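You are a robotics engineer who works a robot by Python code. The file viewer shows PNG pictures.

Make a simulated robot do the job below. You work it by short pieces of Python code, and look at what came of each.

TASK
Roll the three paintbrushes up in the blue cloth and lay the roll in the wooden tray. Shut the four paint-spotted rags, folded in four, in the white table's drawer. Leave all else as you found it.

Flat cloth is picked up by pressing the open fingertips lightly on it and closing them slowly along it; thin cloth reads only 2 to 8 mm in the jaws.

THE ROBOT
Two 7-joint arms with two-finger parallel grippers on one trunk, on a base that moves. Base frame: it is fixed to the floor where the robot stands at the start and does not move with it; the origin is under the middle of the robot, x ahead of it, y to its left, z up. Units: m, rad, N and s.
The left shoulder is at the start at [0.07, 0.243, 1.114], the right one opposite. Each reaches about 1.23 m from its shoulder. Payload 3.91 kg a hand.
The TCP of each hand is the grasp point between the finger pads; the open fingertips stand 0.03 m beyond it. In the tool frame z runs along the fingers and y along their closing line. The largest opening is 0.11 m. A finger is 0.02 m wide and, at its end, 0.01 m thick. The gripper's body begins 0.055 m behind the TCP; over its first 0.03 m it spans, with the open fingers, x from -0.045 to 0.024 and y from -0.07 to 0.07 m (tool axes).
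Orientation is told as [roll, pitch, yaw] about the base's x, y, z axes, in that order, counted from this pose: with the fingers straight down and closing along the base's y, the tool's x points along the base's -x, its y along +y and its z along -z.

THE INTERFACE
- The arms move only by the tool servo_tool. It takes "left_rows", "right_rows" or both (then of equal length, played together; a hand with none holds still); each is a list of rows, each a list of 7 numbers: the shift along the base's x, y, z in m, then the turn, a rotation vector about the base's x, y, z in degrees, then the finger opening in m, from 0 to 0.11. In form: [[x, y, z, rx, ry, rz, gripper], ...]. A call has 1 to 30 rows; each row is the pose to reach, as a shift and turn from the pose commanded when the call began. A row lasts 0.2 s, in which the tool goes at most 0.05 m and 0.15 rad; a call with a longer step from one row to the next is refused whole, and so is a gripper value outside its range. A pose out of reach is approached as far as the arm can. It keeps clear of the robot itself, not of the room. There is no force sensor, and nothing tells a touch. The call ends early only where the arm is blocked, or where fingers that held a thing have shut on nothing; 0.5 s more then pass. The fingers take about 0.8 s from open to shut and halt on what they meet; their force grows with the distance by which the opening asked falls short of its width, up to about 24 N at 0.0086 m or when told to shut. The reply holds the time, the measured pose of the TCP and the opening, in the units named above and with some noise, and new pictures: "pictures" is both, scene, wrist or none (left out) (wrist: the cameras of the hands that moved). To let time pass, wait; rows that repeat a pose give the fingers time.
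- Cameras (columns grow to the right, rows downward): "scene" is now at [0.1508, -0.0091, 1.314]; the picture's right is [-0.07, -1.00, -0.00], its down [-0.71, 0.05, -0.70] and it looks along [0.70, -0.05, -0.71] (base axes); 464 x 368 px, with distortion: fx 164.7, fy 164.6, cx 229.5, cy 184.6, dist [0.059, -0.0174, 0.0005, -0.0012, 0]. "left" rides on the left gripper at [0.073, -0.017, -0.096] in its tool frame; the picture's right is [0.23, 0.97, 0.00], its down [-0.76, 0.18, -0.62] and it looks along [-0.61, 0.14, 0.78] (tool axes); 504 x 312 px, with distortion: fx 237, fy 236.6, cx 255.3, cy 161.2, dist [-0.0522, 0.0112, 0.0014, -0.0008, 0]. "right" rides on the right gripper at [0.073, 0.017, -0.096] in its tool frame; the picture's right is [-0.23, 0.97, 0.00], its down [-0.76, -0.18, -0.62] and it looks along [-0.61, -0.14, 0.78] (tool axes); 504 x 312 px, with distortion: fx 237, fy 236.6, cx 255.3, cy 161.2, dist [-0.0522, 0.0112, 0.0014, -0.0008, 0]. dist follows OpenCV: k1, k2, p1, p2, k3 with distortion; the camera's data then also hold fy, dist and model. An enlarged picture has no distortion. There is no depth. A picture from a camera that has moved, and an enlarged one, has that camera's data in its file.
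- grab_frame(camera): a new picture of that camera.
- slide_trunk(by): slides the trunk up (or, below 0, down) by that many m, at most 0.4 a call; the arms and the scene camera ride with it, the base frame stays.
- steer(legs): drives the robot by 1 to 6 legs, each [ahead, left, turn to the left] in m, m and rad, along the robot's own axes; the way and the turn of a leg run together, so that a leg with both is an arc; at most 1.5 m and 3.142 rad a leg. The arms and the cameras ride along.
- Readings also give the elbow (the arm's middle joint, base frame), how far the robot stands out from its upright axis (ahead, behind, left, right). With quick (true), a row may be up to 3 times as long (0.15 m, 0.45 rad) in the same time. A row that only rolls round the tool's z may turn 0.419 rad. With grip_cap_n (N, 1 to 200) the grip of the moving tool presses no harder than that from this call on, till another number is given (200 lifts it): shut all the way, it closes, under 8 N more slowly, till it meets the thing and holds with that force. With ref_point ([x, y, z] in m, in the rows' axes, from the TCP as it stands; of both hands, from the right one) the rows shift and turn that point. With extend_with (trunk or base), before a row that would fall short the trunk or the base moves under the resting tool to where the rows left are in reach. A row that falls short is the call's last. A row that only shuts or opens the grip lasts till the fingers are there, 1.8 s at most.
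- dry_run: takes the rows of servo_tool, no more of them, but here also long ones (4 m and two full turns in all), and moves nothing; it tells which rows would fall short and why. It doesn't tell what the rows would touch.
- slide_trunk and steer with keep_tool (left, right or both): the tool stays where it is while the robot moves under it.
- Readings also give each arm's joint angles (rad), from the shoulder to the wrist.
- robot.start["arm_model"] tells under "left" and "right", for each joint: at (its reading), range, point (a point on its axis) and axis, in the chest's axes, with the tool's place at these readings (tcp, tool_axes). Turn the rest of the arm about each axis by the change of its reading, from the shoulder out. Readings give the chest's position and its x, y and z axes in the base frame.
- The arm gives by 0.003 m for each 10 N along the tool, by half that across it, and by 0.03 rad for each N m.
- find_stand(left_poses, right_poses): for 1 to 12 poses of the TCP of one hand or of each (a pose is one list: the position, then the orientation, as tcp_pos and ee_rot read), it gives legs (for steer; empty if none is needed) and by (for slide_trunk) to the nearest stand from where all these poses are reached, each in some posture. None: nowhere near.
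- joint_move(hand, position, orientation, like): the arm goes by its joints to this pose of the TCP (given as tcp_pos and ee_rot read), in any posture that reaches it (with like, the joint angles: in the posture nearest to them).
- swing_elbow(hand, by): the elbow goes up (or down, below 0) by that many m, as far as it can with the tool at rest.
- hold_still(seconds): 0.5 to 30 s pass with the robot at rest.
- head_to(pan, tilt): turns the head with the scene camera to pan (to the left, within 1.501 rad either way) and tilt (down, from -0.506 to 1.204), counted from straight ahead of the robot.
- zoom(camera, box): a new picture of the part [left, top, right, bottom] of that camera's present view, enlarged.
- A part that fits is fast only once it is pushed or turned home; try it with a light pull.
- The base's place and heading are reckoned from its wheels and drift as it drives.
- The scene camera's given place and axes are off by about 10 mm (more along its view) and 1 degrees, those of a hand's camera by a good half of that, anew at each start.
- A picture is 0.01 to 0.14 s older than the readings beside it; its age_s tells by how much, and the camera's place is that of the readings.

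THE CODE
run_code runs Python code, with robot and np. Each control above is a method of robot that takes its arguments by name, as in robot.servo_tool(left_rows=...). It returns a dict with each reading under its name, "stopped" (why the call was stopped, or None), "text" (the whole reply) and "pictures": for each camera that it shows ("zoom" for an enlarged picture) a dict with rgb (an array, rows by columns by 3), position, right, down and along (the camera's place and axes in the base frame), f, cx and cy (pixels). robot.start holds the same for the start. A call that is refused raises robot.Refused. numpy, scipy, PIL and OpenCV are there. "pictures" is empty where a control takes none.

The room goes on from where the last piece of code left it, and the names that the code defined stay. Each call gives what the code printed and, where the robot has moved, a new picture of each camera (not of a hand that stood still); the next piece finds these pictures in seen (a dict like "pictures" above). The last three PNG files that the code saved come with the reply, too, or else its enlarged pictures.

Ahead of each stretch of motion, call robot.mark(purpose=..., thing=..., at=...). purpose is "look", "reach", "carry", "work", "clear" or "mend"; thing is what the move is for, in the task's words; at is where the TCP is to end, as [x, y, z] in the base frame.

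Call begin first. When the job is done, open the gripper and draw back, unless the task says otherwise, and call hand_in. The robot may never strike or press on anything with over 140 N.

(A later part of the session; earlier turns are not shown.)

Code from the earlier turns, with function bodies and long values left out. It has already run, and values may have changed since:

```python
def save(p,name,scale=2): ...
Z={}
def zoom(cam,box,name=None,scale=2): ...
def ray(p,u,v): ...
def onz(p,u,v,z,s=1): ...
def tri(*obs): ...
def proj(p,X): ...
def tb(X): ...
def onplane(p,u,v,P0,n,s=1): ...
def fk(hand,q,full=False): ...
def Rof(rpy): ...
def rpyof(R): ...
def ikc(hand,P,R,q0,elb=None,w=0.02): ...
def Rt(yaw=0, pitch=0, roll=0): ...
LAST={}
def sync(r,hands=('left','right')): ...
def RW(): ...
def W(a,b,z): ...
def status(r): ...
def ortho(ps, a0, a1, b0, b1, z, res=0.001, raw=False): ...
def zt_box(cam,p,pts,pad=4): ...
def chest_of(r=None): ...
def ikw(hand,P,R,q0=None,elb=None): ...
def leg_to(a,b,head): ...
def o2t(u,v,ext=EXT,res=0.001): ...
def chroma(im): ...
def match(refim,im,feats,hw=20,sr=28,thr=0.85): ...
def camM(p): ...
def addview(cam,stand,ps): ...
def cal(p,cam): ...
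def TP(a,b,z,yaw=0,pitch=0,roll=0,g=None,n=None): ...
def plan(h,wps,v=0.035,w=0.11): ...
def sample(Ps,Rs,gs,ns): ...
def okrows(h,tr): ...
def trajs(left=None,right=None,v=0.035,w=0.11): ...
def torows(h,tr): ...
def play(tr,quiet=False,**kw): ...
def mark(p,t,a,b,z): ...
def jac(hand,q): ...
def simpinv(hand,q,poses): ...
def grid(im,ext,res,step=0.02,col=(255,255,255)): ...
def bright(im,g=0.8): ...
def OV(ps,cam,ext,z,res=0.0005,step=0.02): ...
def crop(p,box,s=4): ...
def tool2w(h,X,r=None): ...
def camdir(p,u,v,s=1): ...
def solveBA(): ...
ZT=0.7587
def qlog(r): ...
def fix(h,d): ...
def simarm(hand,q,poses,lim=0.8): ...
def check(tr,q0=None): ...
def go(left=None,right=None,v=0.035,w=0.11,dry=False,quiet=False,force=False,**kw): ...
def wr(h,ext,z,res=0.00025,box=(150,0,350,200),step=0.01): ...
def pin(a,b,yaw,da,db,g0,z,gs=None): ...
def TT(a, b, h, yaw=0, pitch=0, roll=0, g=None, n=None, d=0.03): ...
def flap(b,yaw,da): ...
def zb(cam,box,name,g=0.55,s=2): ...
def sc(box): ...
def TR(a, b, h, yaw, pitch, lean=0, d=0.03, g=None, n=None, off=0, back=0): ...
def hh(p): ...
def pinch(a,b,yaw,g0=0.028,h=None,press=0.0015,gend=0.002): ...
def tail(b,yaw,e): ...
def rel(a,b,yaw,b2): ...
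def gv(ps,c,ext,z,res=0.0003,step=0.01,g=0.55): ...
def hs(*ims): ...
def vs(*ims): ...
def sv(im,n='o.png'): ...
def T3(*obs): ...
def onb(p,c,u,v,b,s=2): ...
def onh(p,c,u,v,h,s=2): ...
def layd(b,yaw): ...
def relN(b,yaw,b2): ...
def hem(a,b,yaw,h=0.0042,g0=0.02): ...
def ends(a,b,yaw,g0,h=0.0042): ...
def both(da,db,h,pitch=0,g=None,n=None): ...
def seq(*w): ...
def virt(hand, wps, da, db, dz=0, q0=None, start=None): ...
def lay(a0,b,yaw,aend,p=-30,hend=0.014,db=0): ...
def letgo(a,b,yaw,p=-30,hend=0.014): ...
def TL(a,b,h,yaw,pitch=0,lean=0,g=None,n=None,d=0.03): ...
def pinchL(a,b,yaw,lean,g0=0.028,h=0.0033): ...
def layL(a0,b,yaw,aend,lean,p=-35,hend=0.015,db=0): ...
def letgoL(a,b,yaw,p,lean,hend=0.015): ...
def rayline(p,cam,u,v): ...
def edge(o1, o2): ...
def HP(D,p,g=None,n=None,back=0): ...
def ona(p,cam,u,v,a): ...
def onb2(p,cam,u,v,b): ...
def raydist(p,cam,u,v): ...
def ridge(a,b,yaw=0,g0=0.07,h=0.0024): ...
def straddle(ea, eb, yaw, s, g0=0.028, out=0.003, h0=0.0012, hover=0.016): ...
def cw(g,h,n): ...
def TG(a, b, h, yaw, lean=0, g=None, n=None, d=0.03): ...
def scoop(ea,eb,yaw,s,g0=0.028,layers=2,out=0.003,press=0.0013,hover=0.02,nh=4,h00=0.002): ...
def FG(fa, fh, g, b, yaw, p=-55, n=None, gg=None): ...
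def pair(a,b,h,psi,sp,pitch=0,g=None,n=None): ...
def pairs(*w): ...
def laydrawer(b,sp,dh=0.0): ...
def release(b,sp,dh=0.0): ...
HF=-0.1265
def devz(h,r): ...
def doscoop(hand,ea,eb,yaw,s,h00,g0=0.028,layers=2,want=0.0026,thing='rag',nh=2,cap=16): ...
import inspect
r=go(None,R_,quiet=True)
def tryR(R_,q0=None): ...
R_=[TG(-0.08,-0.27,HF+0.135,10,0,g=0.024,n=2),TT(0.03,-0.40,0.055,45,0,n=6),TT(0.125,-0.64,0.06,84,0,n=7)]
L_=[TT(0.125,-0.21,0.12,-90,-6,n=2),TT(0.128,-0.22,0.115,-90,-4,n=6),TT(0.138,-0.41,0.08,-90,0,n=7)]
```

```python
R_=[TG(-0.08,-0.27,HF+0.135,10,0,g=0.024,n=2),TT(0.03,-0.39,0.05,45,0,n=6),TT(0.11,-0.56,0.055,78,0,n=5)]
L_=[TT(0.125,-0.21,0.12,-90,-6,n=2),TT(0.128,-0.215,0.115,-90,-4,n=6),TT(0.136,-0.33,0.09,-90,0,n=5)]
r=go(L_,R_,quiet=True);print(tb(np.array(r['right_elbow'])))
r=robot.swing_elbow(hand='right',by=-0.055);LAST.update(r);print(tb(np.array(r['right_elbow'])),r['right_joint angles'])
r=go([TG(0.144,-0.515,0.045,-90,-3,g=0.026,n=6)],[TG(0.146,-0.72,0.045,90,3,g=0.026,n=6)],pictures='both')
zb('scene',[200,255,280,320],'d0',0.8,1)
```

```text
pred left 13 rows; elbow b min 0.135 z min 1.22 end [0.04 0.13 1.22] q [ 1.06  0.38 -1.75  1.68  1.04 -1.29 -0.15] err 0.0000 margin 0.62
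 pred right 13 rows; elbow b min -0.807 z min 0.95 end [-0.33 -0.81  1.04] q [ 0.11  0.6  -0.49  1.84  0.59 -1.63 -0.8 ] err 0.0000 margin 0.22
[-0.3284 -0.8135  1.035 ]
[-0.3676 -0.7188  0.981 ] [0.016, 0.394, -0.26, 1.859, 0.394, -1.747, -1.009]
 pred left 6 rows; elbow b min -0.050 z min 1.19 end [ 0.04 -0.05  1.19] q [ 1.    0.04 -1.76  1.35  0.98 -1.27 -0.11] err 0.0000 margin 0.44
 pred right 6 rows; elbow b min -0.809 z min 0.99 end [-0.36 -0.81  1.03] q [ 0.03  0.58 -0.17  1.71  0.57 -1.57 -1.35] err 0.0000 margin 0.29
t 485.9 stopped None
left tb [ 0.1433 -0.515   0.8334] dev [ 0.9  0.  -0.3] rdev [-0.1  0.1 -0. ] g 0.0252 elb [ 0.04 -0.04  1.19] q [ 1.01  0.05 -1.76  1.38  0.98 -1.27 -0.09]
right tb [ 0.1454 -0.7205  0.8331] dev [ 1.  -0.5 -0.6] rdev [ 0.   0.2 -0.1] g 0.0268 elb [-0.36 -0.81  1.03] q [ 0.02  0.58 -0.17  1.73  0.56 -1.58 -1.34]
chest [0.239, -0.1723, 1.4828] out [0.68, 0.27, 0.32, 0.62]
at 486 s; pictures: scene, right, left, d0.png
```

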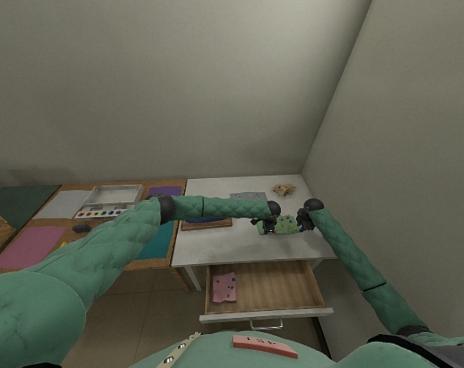

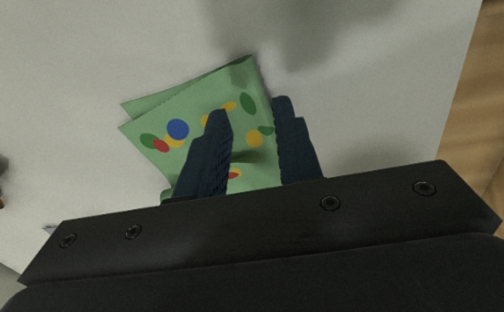

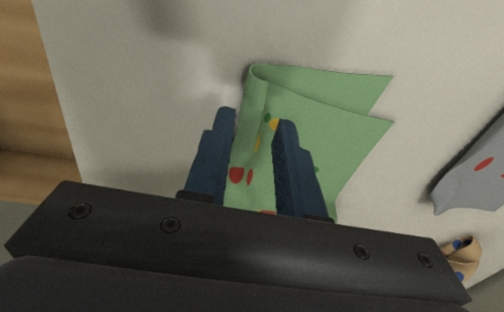

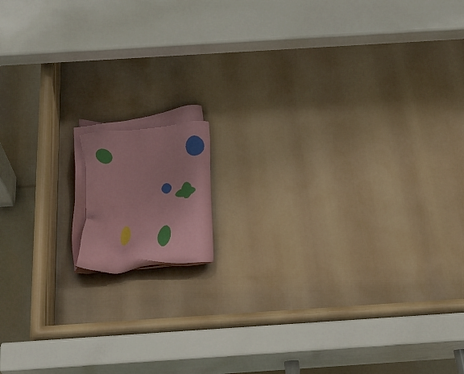

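```python
pl=zb('left',[190,40,400,200],'gl',0.6,1);pr=zb('right',[110,30,320,200],'gr',0.6,1)
iml=gv([pl],'left',(0.11,0.29,-0.58,-0.46),ZT+0.005,0.0003,0.01,0.6)
imr=gv([pr],'right',(0.11,0.29,-0.78,-0.66),ZT+0.005,0.0003,0.01,0.6)
sv(hs(iml,imr),'o.png')
```

```text
at 486 s; pictures: gl.png, gr.png, o.png
```

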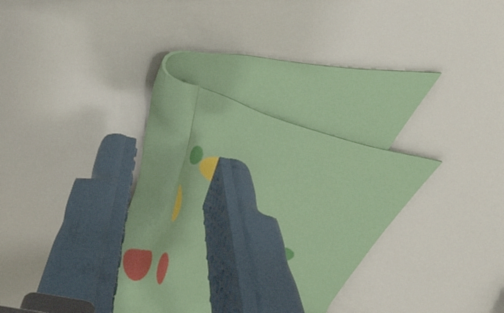

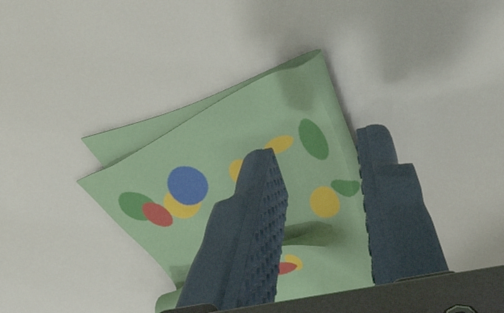

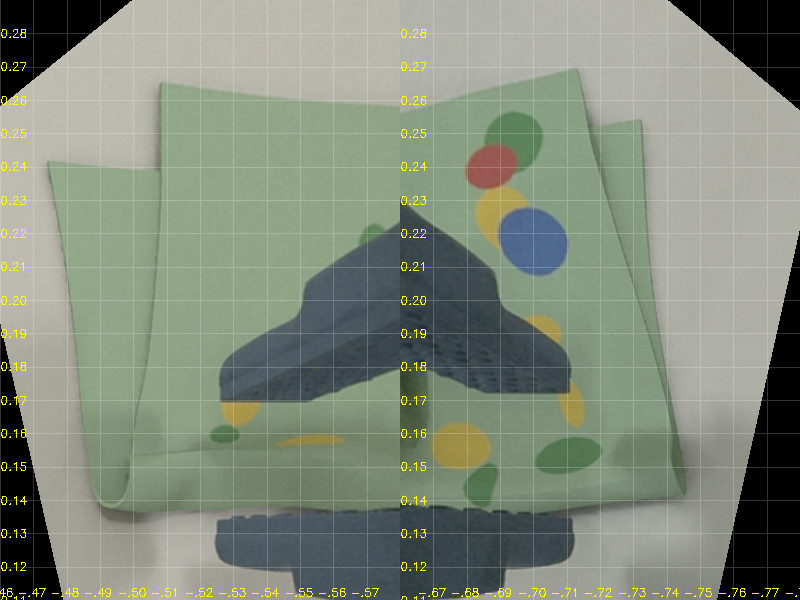

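```python
wl,cl=scoop(0.1365,-0.518,-90,-1,g0=0.026,layers=2,press=0.0018,hover=0.016,nh=2)
wr_,cr=scoop(0.139,-0.719,90,+1,g0=0.026,layers=2,press=0.0018,hover=0.016,nh=2)
print(cl,cr)
mark('reach','green rag',cr[0],cr[1],ZT+0.032)
r=go(wl[:2],wr_[:2],grip_cap_n=16,quiet=True);print('touch',devz('left',r),devz('right',r))
```

```text
[ 0.1583 -0.518 ] [ 0.1608 -0.719 ]
 pred left 5 rows; elbow b min -0.065 z min 1.17 end [ 0.03 -0.07  1.17] q [ 0.97  0.01 -1.79  1.27  0.95 -1.21 -0.12] err 0.0000 margin 0.41
 pred right 5 rows; elbow b min -0.806 z min 1.02 end [-0.36 -0.8   1.02] q [ 0.03  0.55 -0.19  1.64  0.53 -1.48 -1.37] err 0.0000 margin 0.46
touch 0.001524898577667133 0.0012248985776671661
at 487 s; pictures: scene, right, left
```

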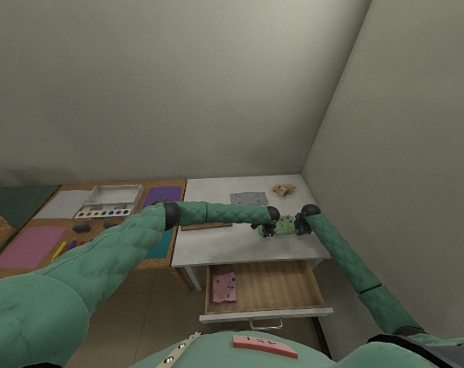

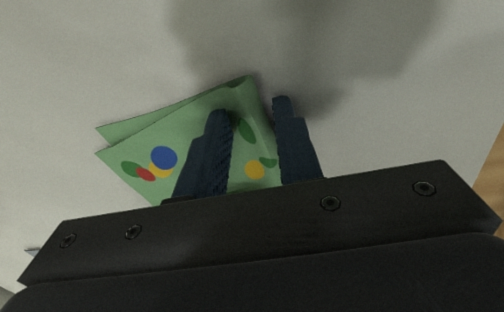

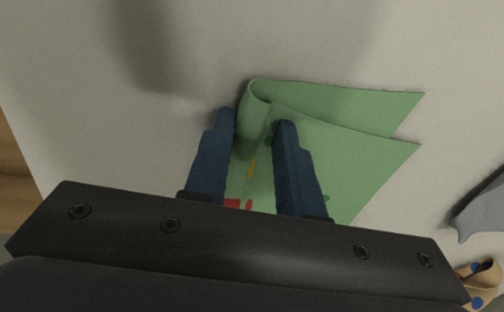

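```python
r=go(wl[2:],wr_[2:],quiet=True)
mark('carry','green rag',0.16,-0.719,ZT+0.07)
r=go([TG(cl[0]+0.002,cl[1],0.004,-90,-10,n=1),TG(0.166,-0.517,0.04,-90,-3,n=3)],[TG(cr[0]+0.002,cr[1],0.004,90,10,n=1),TG(0.168,-0.720,0.04,90,3,n=3)],pictures='both')
zb('scene',[245,195,315,250],'g0',0.8,1)
```

```text
pred left 4 rows; elbow b min -0.065 z min 1.17 end [ 0.03 -0.06  1.17] q [ 0.97  0.02 -1.82  1.31  0.8  -1.2  -0.02] err 0.0000 margin 0.42
 pred right 4 rows; elbow b min -0.800 z min 1.02 end [-0.38 -0.8   1.02] q [-0.01  0.55 -0.17  1.67  0.49 -1.35 -1.37] err 0.0000 margin 0.54
 pred left 4 rows; elbow b min -0.066 z min 1.17 end [ 0.04 -0.06  1.19] q [ 1.01  0.02 -1.76  1.29  1.01 -1.25 -0.15] err 0.0000 margin 0.41
 pred right 4 rows; elbow b min -0.806 z min 1.02 end [-0.34 -0.81  1.03] q [ 0.08  0.57 -0.2   1.65  0.56 -1.57 -1.36] err 0.0000 margin 0.44
t 490.5 stopped None
left tb [ 0.1655 -0.5172  0.8271] dev [ 1.1 -0.2 -1.6] rdev [ 0.2  0.1 -0.2] g 0.0026 elb [ 0.04 -0.05  1.19] q [ 1.01  0.03 -1.75  1.32  0.99 -1.26 -0.14]
right tb [ 0.1671 -0.7199  0.8281] dev [ 0.7  0.1 -0.6] rdev [ 0.   0.1 -0. ] g 0.0024 elb [-0.34 -0.81  1.03] q [ 0.07  0.57 -0.19  1.68  0.56 -1.57 -1.35]
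chest [0.2398, -0.1732, 1.4824] out [0.7, 0.27, 0.31, 0.62]
at 491 s; pictures: scene, right, left, g0.png
```

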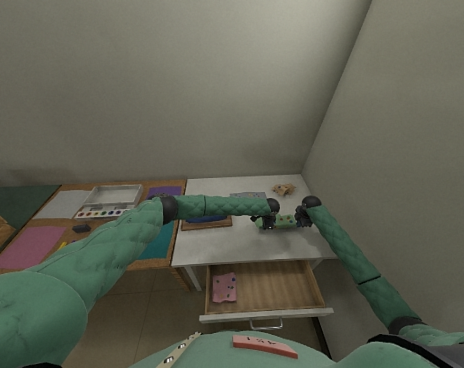

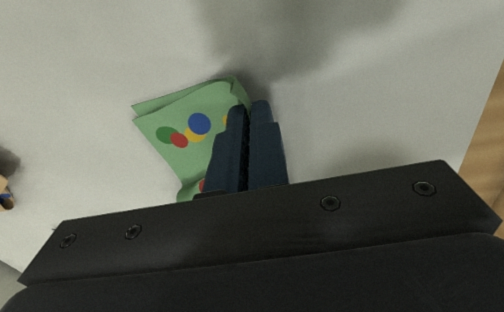

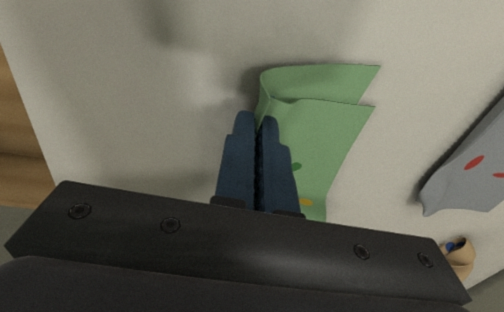

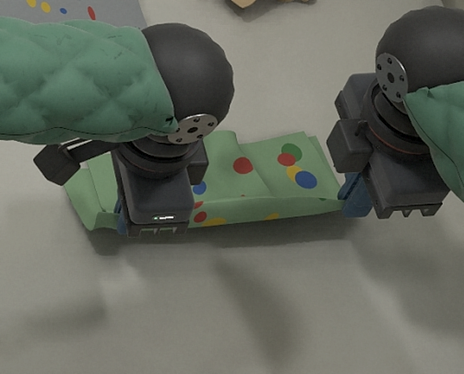

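```python
sp=0.205;bG=-0.578
mark('carry','green rag',-0.04,bG-sp/2,ZT+0.085)
L_,R_=pairs((0.18,-0.618,0.09,90,0.204,dict(pitch=-6,n=3)),(0.175,-0.612,0.135,90,sp,dict(pitch=-14,n=3)),(0.12,-0.60,0.145,90,sp,dict(pitch=-18,n=3)),(0.02,-0.585,0.14,90,sp,dict(pitch=-24,n=4)),(-0.035,bG,0.115,90,sp,dict(pitch=-22,n=3)),(-0.04,bG,0.055,90,sp,dict(pitch=-16,n=3)))
tr=trajs(L_,R_);print(check(tr))
o=simarm('right',LAST['right_joint angles'],tr['right']);print(np.array([x[1][1] for x in o]).round(3))
```

```text
pred left 19 rows; elbow b min -0.055 z min 1.16 end [ 0.02 -0.01  1.16] q [ 0.95  0.12 -1.94  1.8   0.58 -1.45  0.36] err 0.0000 margin 0.44
 pred right 19 rows; elbow b min -0.833 z min 1.03 end [-0.58 -0.82  1.06] q [-0.47  0.57 -0.03  2.12  0.4  -1.3  -1.25] err 0.0000 margin 0.27
False
[-0.809 -0.812 -0.815 -0.819 -0.822 -0.824 -0.826 -0.829 -0.831 -0.833 -0.833 -0.832 -0.829 -0.828 -0.825 -0.823 -0.822 -0.82  -0.816]
at 491 s; pictures: none, as the robot has not moved
```

```python
L_,R_=pairs((0.18,-0.615,0.085,90,0.204,dict(pitch=-10,n=3)),(0.17,-0.598,0.132,90,sp,dict(pitch=-20,n=3)),(0.115,-0.578,0.138,90,sp,dict(pitch=-26,n=3)),(0.02,-0.57,0.134,90,sp,dict(pitch=-30,n=4)),(-0.035,-0.574,0.11,90,sp,dict(pitch=-25,n=3)),(-0.04,bG,0.055,90,sp,dict(pitch=-16,n=3)))
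r=go(L_,R_,pictures='both')
zb('scene',[225,215,325,300],'g0',0.8,2)
```

```text
pred left 19 rows; elbow b min -0.054 z min 1.15 end [ 0.02 -0.01  1.15] q [ 0.94  0.12 -1.93  1.8   0.57 -1.45  0.35] err 0.0000 margin 0.41
 pred right 19 rows; elbow b min -0.822 z min 1.03 end [-0.58 -0.82  1.06] q [-0.47  0.59 -0.03  2.12  0.41 -1.29 -1.24] err 0.0000 margin 0.27
t 495.0 stopped None
left tb [-0.048  -0.4756  0.8417] dev [ 0.2 -0.1 -0.8] rdev [-0.  -0.1 -0.1] g 0.0026 elb [ 0.02 -0.    1.15] q [ 0.94  0.12 -1.93  1.81  0.57 -1.46  0.35]
right tb [-0.0476 -0.6802  0.8422] dev [ 0.6  0.3 -0.3] rdev [0.2 0.1 0. ] g 0.0024 elb [-0.58 -0.82  1.06] q [-0.47  0.58 -0.02  2.13  0.4  -1.3  -1.25]
chest [0.2351, -0.1741, 1.4824] out [0.6, 0.27, 0.35, 0.63]
at 496 s; pictures: scene, right, left, g0.png
```

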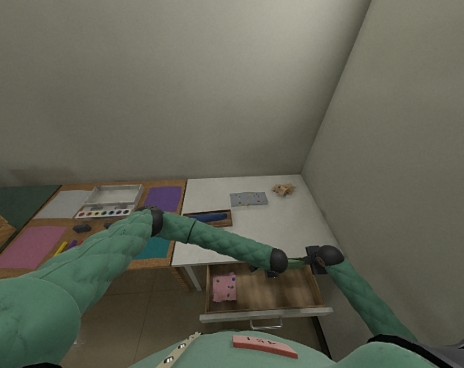

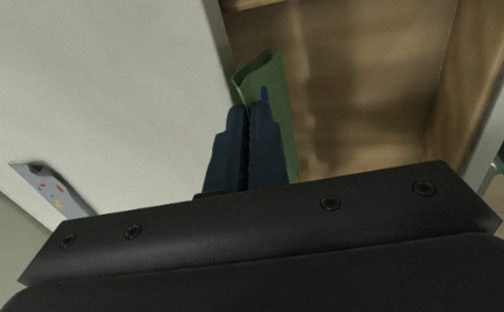

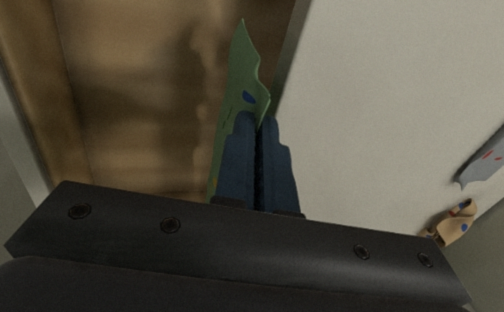

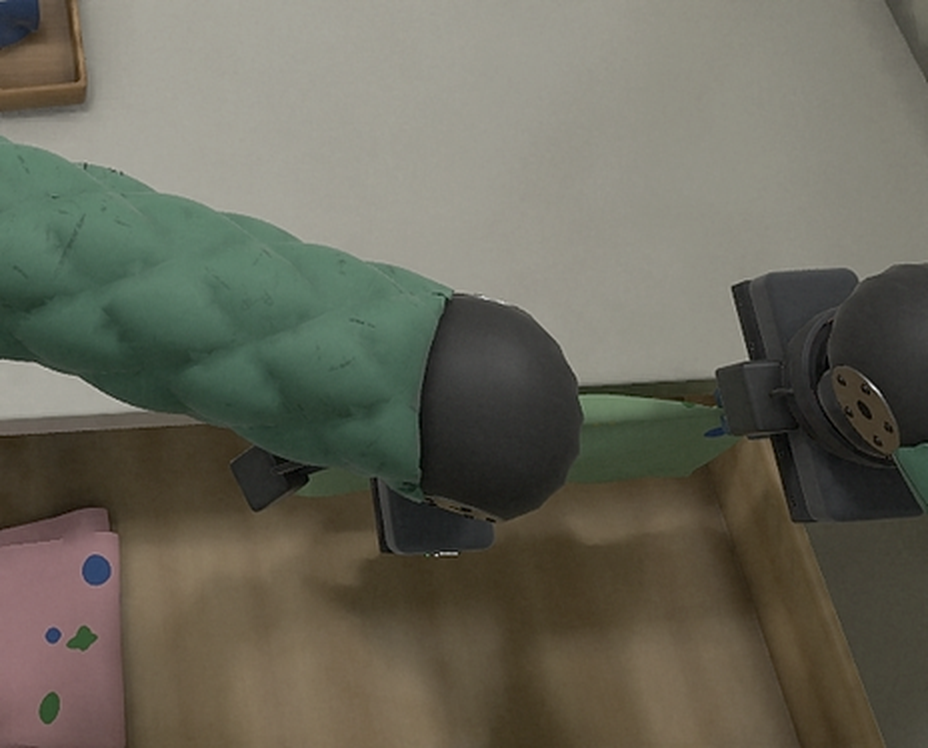

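```python
mark('carry','green rag',-0.134,bG-sp/2,ZT-0.074)
L_,R_=laydrawer(bG,sp)
r=go(L_,R_,pictures='both')
zb('scene',[235,245,335,325],'g0',0.8,2)
```

```text
pred left 12 rows; elbow b min -0.026 z min 1.08 end [-0.06 -0.03  1.08] q [ 0.74  0.08 -1.99  1.55  0.63 -1.23  0.27] err 0.0000 margin 0.48
 pred right 12 rows; elbow b min -0.811 z min 1.04 end [-0.6  -0.79  1.05] q [-0.49  0.53 -0.14  1.86  0.39 -1.23 -1.3 ] err 0.0000 margin 0.48
t 498.4 stopped None
left tb [-0.1357 -0.4753  0.6836] dev [-0.1  0.2 -1.1] rdev [ 0.1  0.  -0.2] g 0.0026 elb [-0.05 -0.02  1.08] q [ 0.75  0.08 -2.    1.56  0.63 -1.23  0.27]
right tb [-0.1351 -0.68    0.6846] dev [ 0.5  0.5 -0.1] rdev [ 0.3 -0.3  0.1] g 0.0024 elb [-0.6  -0.79  1.06] q [-0.5   0.53 -0.13  1.87  0.39 -1.22 -1.29]
chest [0.2342, -0.1746, 1.4829] out [0.52, 0.27, 0.33, 0.61]
at 498 s; pictures: scene, right, left, g0.png
```

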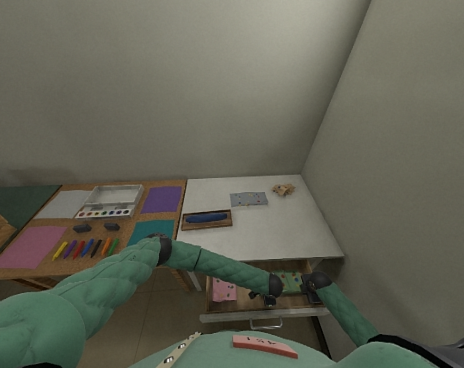

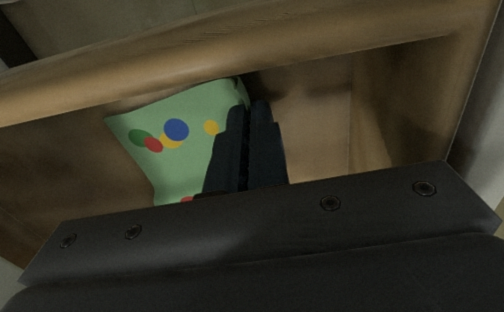

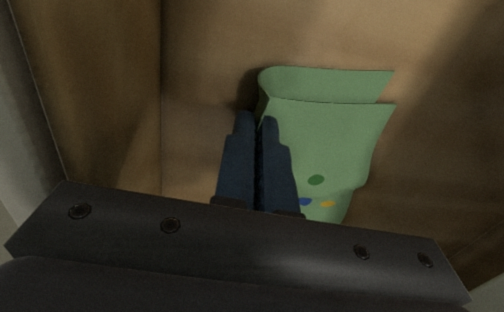

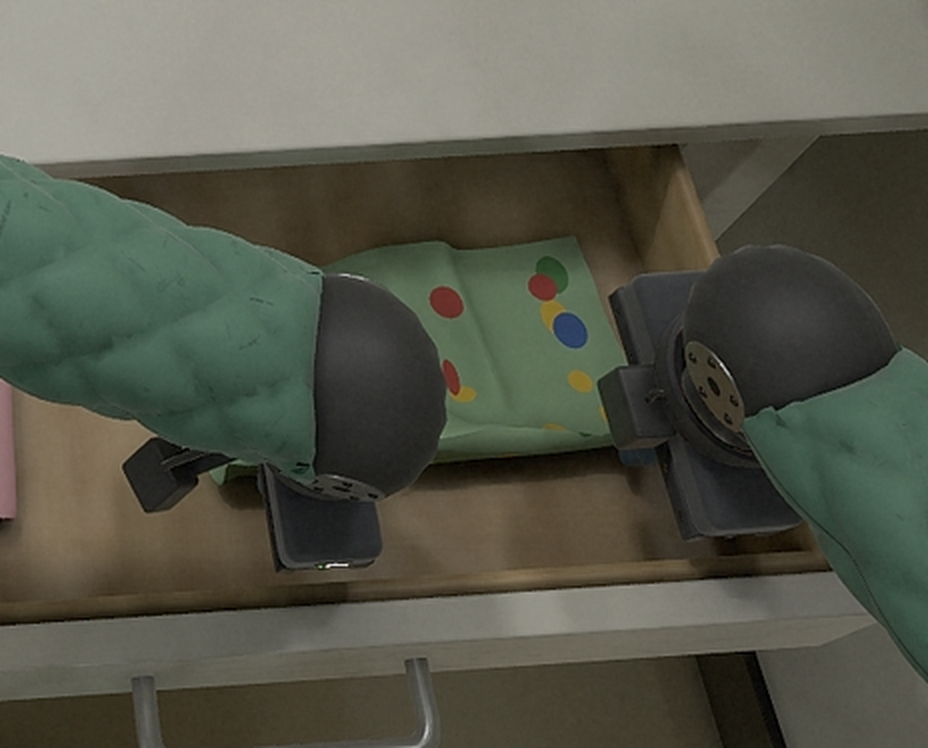

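```python
mark('clear','green rag',-0.15,bG-sp/2,ZT-0.04)
L_,R_=release(bG,sp)
r=go(L_,R_,quiet=True)
mark('reach','green rag',-0.087,-0.46,ZT+HF+0.10)
L_=[TT(-0.13,-0.44,0.0,-90,-5,n=2),TT(-0.04,-0.33,0.07,-90,-6,n=4),TT(0.11,-0.24,0.115,-90,-6,n=5),TT(0.125,-0.235,0.115,-90,-6,n=2)]
R_=[TT(-0.145,-0.675,-0.045,80,-4,n=2),TT(-0.12,-0.62,-0.035,48,-2,n=4),TT(-0.095,-0.51,-0.045,12,0,n=5),TG(-0.087,-0.462,HF+0.06,0,2,g=0.034,n=2)]
r=go(L_,R_,pictures='both')
zb('scene',[235,245,335,325],'g0',0.8,2)
```

```text
pred left 5 rows; elbow b min -0.027 z min 1.08 end [-0.05 -0.02  1.08] q [ 0.76  0.09 -2.    1.64  0.6  -1.3   0.33] err 0.0000 margin 0.48
 pred right 5 rows; elbow b min -0.802 z min 1.05 end [-0.63 -0.8   1.07] q [-0.56  0.55 -0.1   1.95  0.39 -1.22 -1.27] err 0.0000 margin 0.56
 pred left 13 rows; elbow b min 0.001 z min 1.10 end [0.02 0.22 1.28] q [ 1.15  0.56 -1.86  1.87  0.94 -1.21 -0.08] err 0.0000 margin 0.53
 pred right 13 rows; elbow b min -0.791 z min 0.97 end [-0.58 -0.42  0.98] q [-0.39 -0.19  0.02  1.91 -0.2  -1.51 -0.08] err 0.0000 margin 0.21
t 504.0 stopped None
left tb [ 0.123  -0.2356  0.9025] dev [ 1.1 -0.6 -1. ] rdev [ 0.2 -0.1 -0.2] g 0.0268 elb [0.02 0.22 1.28] q [ 1.16  0.56 -1.86  1.89  0.93 -1.22 -0.06]
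right tb [-0.0866 -0.4613  0.7219] dev [ 0.4 -0.4 -0.3] rdev [0.1 0.  0.1] g 0.0344 elb [-0.59 -0.49  0.97] q [-0.4  -0.05 -0.09  1.92 -0.11 -1.53  0.07]
chest [0.2339, -0.1677, 1.4827] out [0.66, 0.27, 0.58, 0.31]
at 504 s; pictures: scene, right, left, g0.png
```

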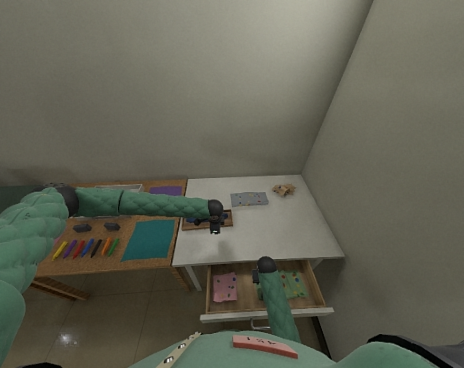

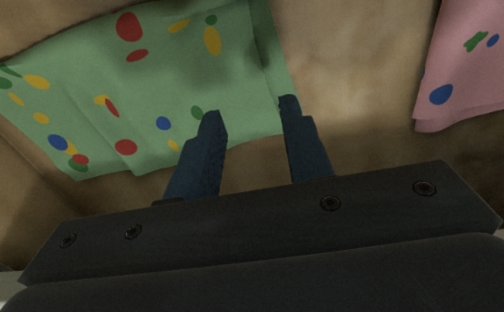

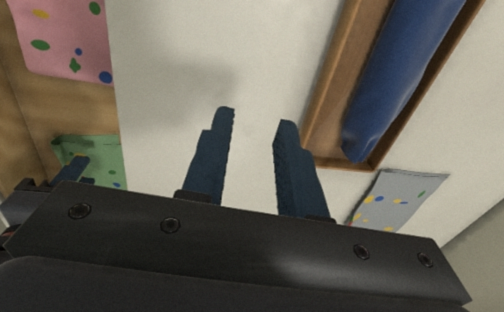

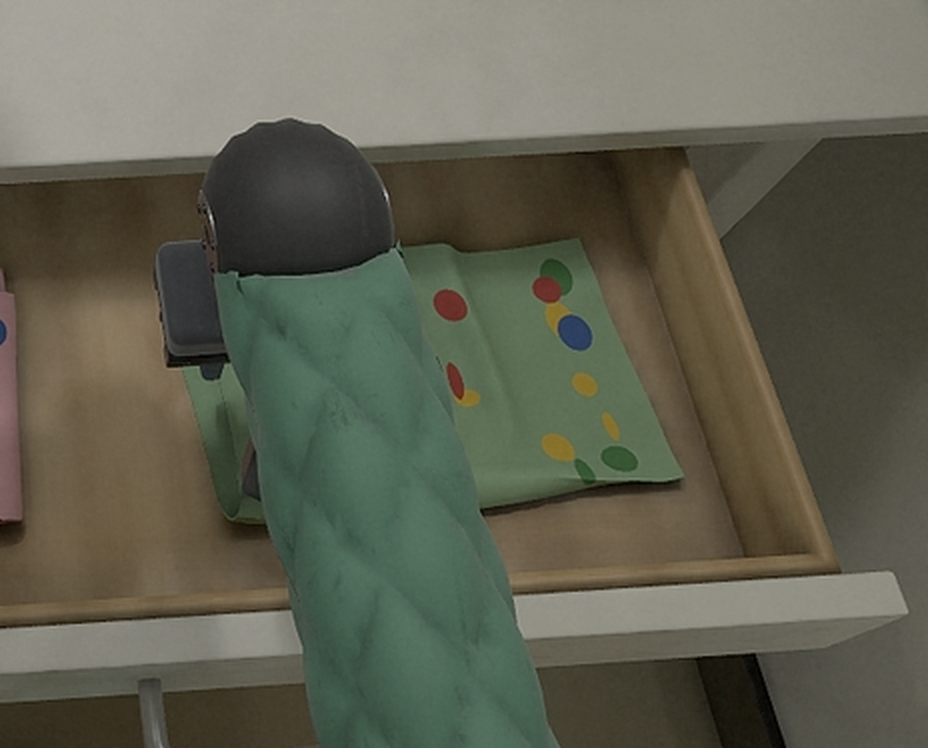

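```python
pr=robot.grab_frame(camera='right')['pictures']['right']
pz=zb('right',[140,0,340,160],'gr',0.6,1)
im=gv([pr,pz],'right',(-0.16,0.01,-0.73,-0.41),ZT+HF+0.002,0.0003,0.01,0.6)
sv(im,'o.png')
sv(gv([Z['g0']],'scene',(-0.18,0.01,-0.74,-0.41),ZT+HF+0.002,0.0004,0.01,0.8),'o2.png')
```

```text
at 504 s; pictures: gr.png, o.png, o2.png
```

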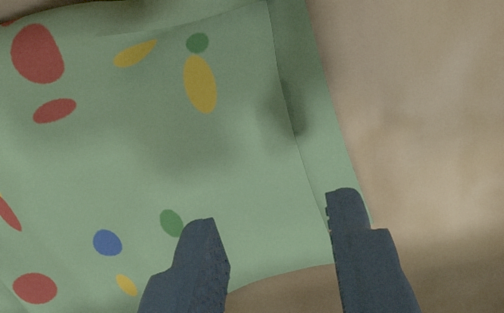

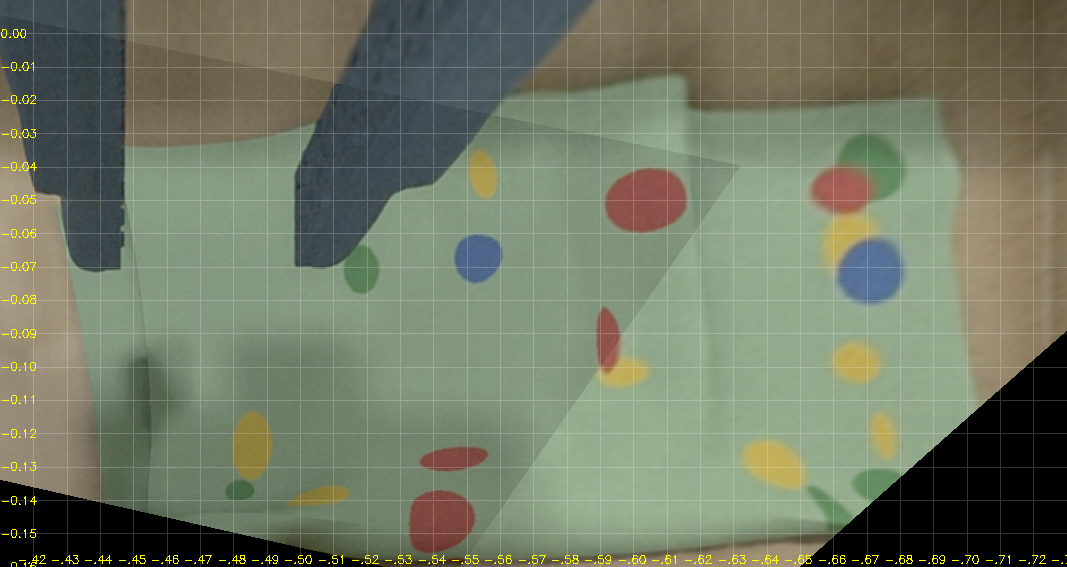

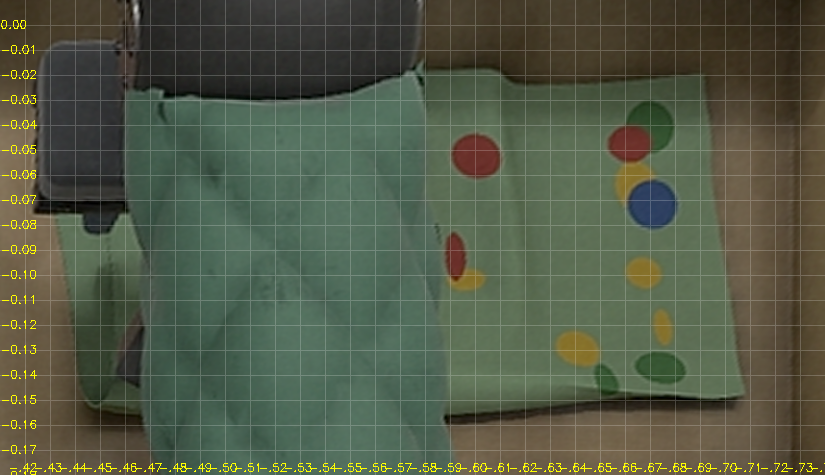

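```python
r,c_=doscoop('right',-0.092,-0.435,3,+1,HF,g0=0.035,layers=2,thing='green rag',nh=3)
print(c_,r['right_grip_width'])
mark('work','green rag',-0.087,-0.68,ZT+HF+0.056)
r=go(None,[TG(c_[0],c_[1],HF+0.006,3,11,n=1),TG(-0.092,-0.474,HF+0.04,3,5,n=3)],pictures='wrist')
pz=zb('right',[120,0,360,170],'gr',0.6,2)
```

```text
pred right 6 rows; elbow b min -0.492 z min 0.97 end [-0.58 -0.49  0.97] q [-0.38 -0.04 -0.12  1.78 -0.13 -1.41  0.06] err 0.0000 margin 0.35
touch 0.0027
 pred right 4 rows; elbow b min -0.495 z min 0.97 end [-0.57 -0.49  0.97] q [-0.37 -0.04 -0.15  1.77 -0.3  -1.43  0.12] err 0.0000 margin 0.36
t 507.2 stopped None
left tb [ 0.1226 -0.2355  0.9025] dev [ 0.8 -0.5 -1. ] rdev [ 0.2 -0.1 -0.2] g 0.0268 elb [0.02 0.22 1.28] q [ 1.16  0.56 -1.86  1.89  0.93 -1.22 -0.06]
right tb [-0.0897 -0.4583  0.6647] dev [1.1 0.2 1.8] rdev [ 0.3 -0.2 -0.1] g 0.0032 elb [-0.58 -0.5   0.97] q [-0.38 -0.04 -0.15  1.78 -0.3  -1.43  0.13]
chest [0.233, -0.1675, 1.4827] out [0.66, 0.27, 0.58, 0.31]
[-0.0904 -0.4658] 0.0032
 pred right 4 rows; elbow b min -0.502 z min 0.97 end [-0.58 -0.5   0.97] q [-0.39 -0.02 -0.1   1.88 -0.14 -1.49  0.05] err 0.0000 margin 0.37
t 508.5 stopped None
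left tb [ 0.1225 -0.2355  0.9026] dev [ 0.7 -0.5 -0.9] rdev [ 0.2 -0.1 -0.2] g 0.0268 elb [0.02 0.22 1.28] q [ 1.16  0.56 -1.86  1.89  0.93 -1.22 -0.06]
right tb [-0.0913 -0.4722  0.7015] dev [ 0.8 -0.9 -0.6] rdev [0.2 0.2 0.1] g 0.0034 elb [-0.59 -0.5   0.97] q [-0.4  -0.02 -0.1   1.89 -0.14 -1.49  0.05]
chest [0.2337, -0.1681, 1.4827] out [0.66, 0.27, 0.58, 0.31]
at 509 s; pictures: scene, right, gr.png
```

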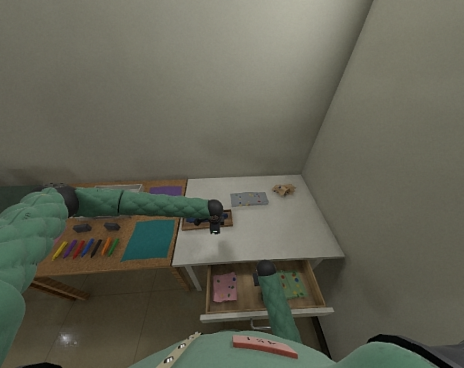

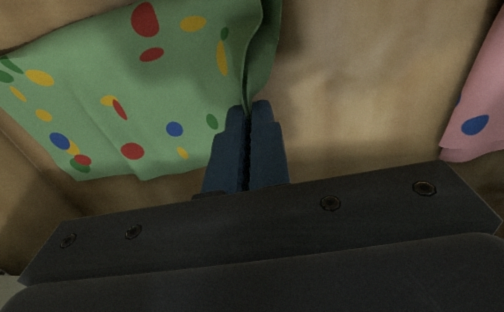

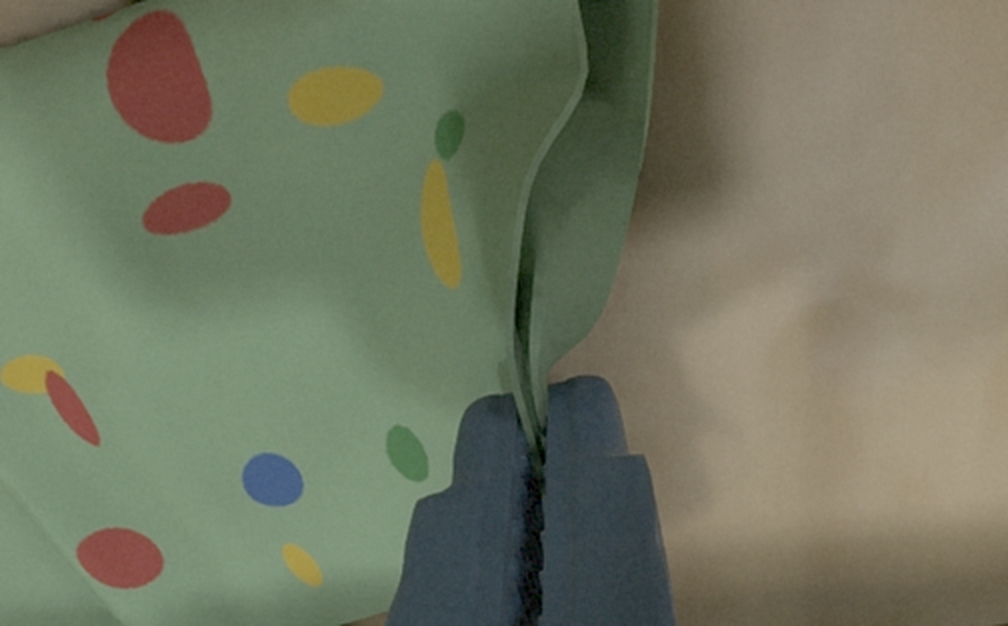

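```python
R_=[TG(-0.092,-0.497,HF+0.07,3,3,n=2),TG(-0.091,-0.535,HF+0.09,3,0,n=2),TG(-0.09,-0.585,HF+0.092,3,-3,n=2),TG(-0.088,-0.63,HF+0.076,3,-5,n=2),TG(-0.087,-0.662,HF+0.049,3,-7,n=2),TG(-0.086,-0.678,HF+0.026,3,-7,n=2)]
r=go(None,R_,pictures='wrist')
pz=zb('right',[140,0,420,200],'gr',0.6,2)
sv(gv([pz],'right',(-0.18,0.0,-0.73,-0.54),ZT+HF+0.003,0.0003,0.01,0.6),'o.png')
```

```text
pred right 12 rows; elbow b min -0.613 z min 0.97 end [-0.57 -0.61  0.97] q [-0.37  0.16  0.21  1.77  0.35 -1.47 -0.24] err 0.0000 margin 0.39
t 512.2 stopped None
left tb [ 0.1225 -0.2365  0.9025] dev [ 0.7 -1.5 -1. ] rdev [ 0.3 -0.1 -0.2] g 0.0268 elb [0.02 0.22 1.28] q [ 1.16  0.56 -1.86  1.89  0.93 -1.22 -0.06]
right tb [-0.0849 -0.6814  0.6875] dev [ 0.9  0.3 -0.5] rdev [-0.1 -0.   0.2] g 0.0034 elb [-0.57 -0.62  0.97] q [-0.37  0.16  0.21  1.79  0.35 -1.47 -0.23]
chest [0.2347, -0.1696, 1.4827] out [0.66, 0.27, 0.58, 0.48]
at 512 s; pictures: scene, right, gr.png, o.png
```

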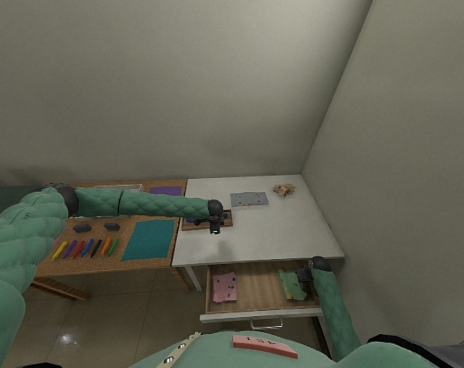

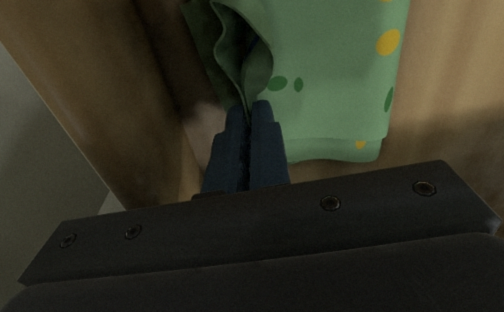

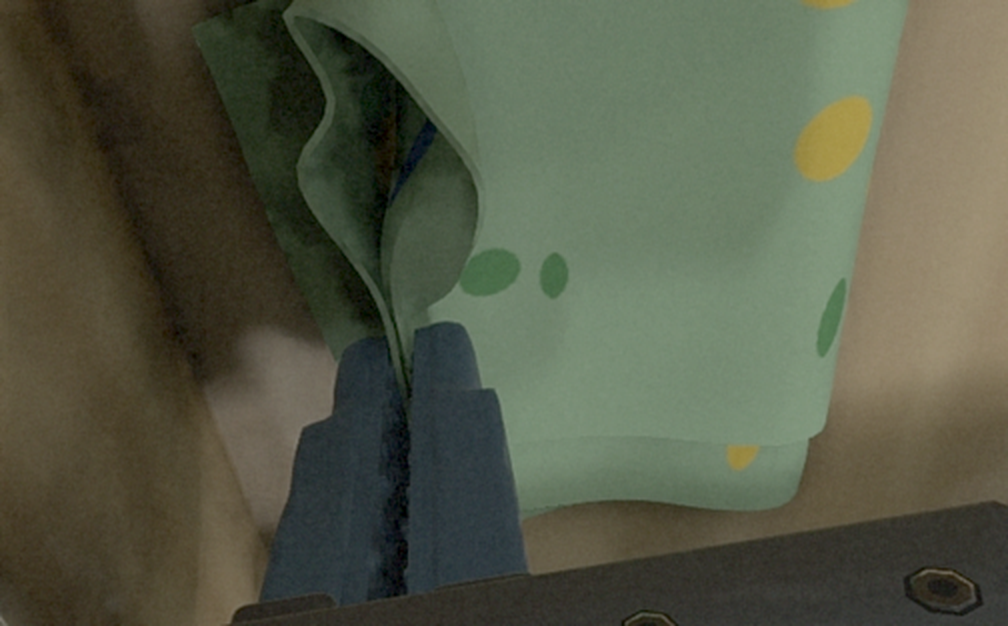

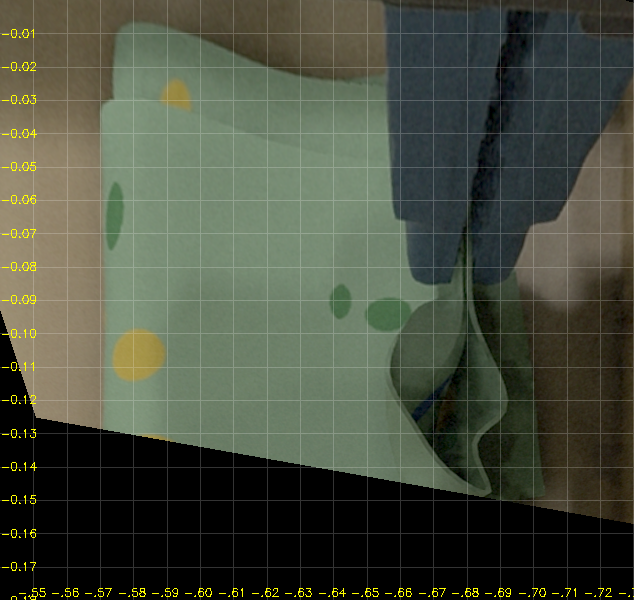

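```python
p=zb('scene',[222,180,278,216],'y0',0.8,2)
sv(gv([p],'scene',(0.32,0.52,-0.63,-0.30),ZT+0.004,0.0004,0.01,0.8),'o.png')
R1=[TG(-0.086,-0.678,HF+0.026,3,-7,g=0.016,n=1),TG(-0.086,-0.682,HF+0.027,3,-4,g=0.018,n=1),TG(-0.086,-0.692,HF+0.034,3,0,g=0.018,n=2),TG(-0.086,-0.688,HF+0.075,3,0,g=0.02,n=2)]
R2=[TT(-0.075,-0.66,HF+0.14,10,0,g=0.026,n=2),TT(0.05,-0.60,0.06,40,0,n=5),TT(0.28,-0.57,0.06,80,0,n=7),TG(0.362,-0.566,0.045,90,3,g=0.026,n=3)]
L2=[TT(0.125,-0.235,0.115,-90,-6,n=2),TT(0.14,-0.24,0.115,-90,-6,n=5),TT(0.31,-0.34,0.095,-90,-3,n=7),TG(0.362,-0.366,0.055,-90,-3,g=0.026,n=3)]
tr=trajs(L2,R1+R2);check(tr)
```

```text
pred left 23 rows; elbow b min -0.006 z min 1.25 end [ 0.07 -0.01  1.25] q [ 1.13  0.12 -1.76  1.01  1.25 -1.12 -0.55] err 0.0000 margin 0.52
 pred right 23 rows; elbow b min -0.706 z min 0.97 end [-0.14 -0.68  1.05] q [ 0.5   0.34 -0.43  1.23  0.47 -1.54 -1.3 ] err 0.0000 margin 0.23
at 512 s; pictures: y0.png, o.png
```

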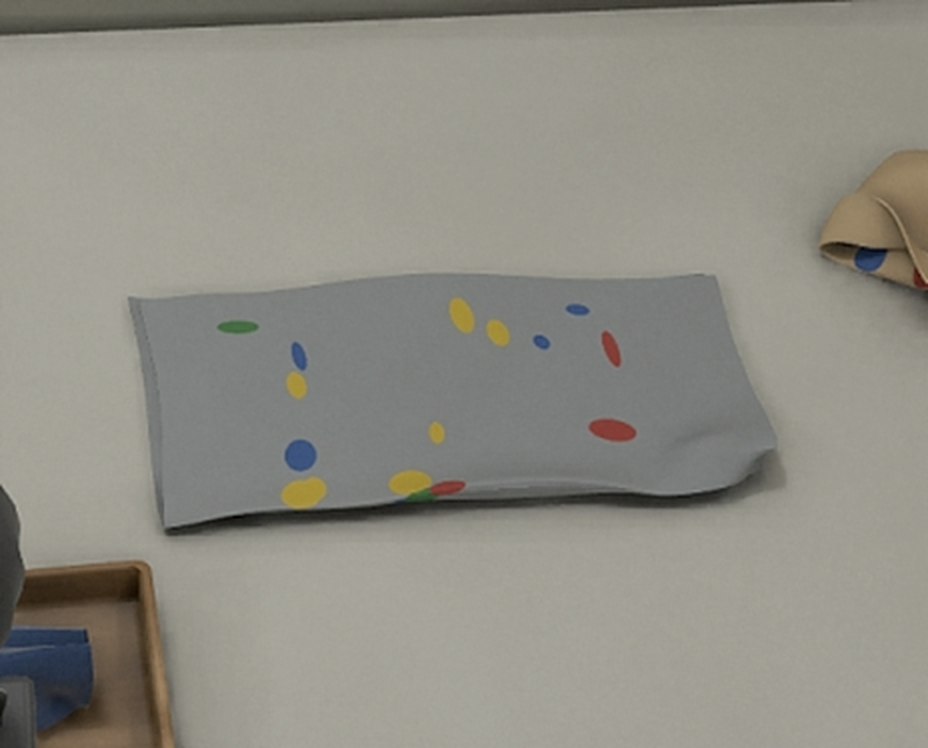

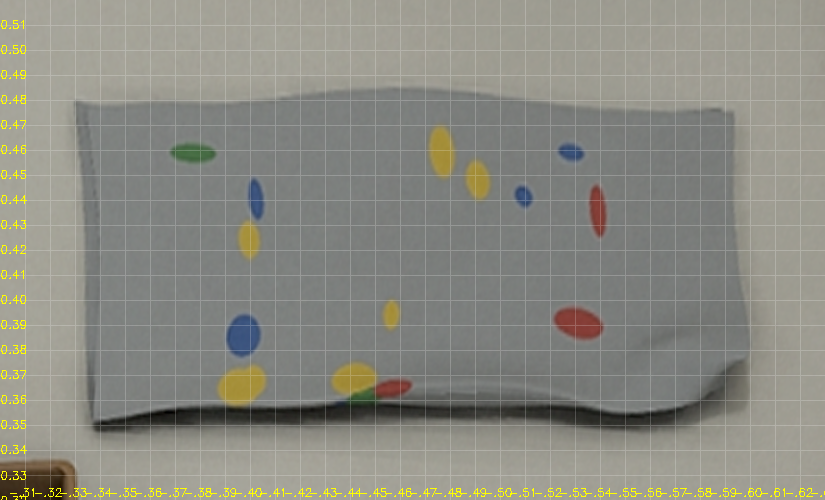

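```python
mark('clear','green rag',-0.086,-0.688,ZT+HF+0.105)
r=go(None,R1,quiet=True)
mark('reach','gray rag',0.362,-0.563,ZT+0.075)
R2[-1]=TG(0.362,-0.563,0.045,90,3,g=0.026,n=3);L2[-1]=TG(0.362,-0.366,0.045,-90,-3,g=0.026,n=3)
r=go(L2,R2,pictures='both')
zb('scene',[195,235,340,330],'d0',0.8,2)
pl=zb('left',[190,40,400,200],'gl',0.6,1);pr=zb('right',[110,30,320,200],'gr',0.6,1)
iml=gv([pl],'left',(0.32,0.50,-0.43,-0.31),ZT+0.005,0.0003,0.01,0.6)
imr=gv([pr],'right',(0.32,0.50,-0.62,-0.50),ZT+0.005,0.0003,0.01,0.6)
import os
sv(hs(iml,imr),'o.png');zb('scene',[195,235,340,330],'d0',0.8,2);sv(hs(bright(pl['rgb'],0.6),bright(pr['rgb'],0.6)),'o2.png')
```

```text
pred right 6 rows; elbow b min -0.620 z min 0.97 end [-0.58 -0.62  0.98] q [-0.39  0.18  0.19  1.9   0.23 -1.54 -0.17] err 0.0000 margin 0.47
 pred left 17 rows; elbow b min -0.011 z min 1.24 end [ 0.07 -0.01  1.24] q [ 1.12  0.11 -1.76  0.99  1.25 -1.11 -0.57] err 0.0000 margin 0.51
 pred right 17 rows; elbow b min -0.708 z min 0.97 end [-0.14 -0.68  1.05] q [ 0.5   0.34 -0.44  1.23  0.47 -1.54 -1.3 ] err 0.0000 margin 0.23
t 518.4 stopped None
left tb [ 0.3616 -0.3665  0.8323] dev [ 1.2 -0.5 -1.4] rdev [ 0.2 -0.1 -0.1] g 0.0268 elb [0.07 0.   1.24] q [ 1.12  0.13 -1.75  1.04  1.22 -1.12 -0.53]
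right tb [ 0.3616 -0.5635  0.8322] dev [ 1.2 -0.5 -1.5] rdev [0.1 0.2 0.1] g 0.0264 elb [-0.14 -0.69  1.04] q [ 0.48  0.34 -0.43  1.28  0.46 -1.56 -1.29]
chest [0.2424, -0.1691, 1.4829] out [0.9, 0.27, 0.37, 0.5]
at 518 s; pictures: scene, right, left, o.png, d0.png, o2.png
```

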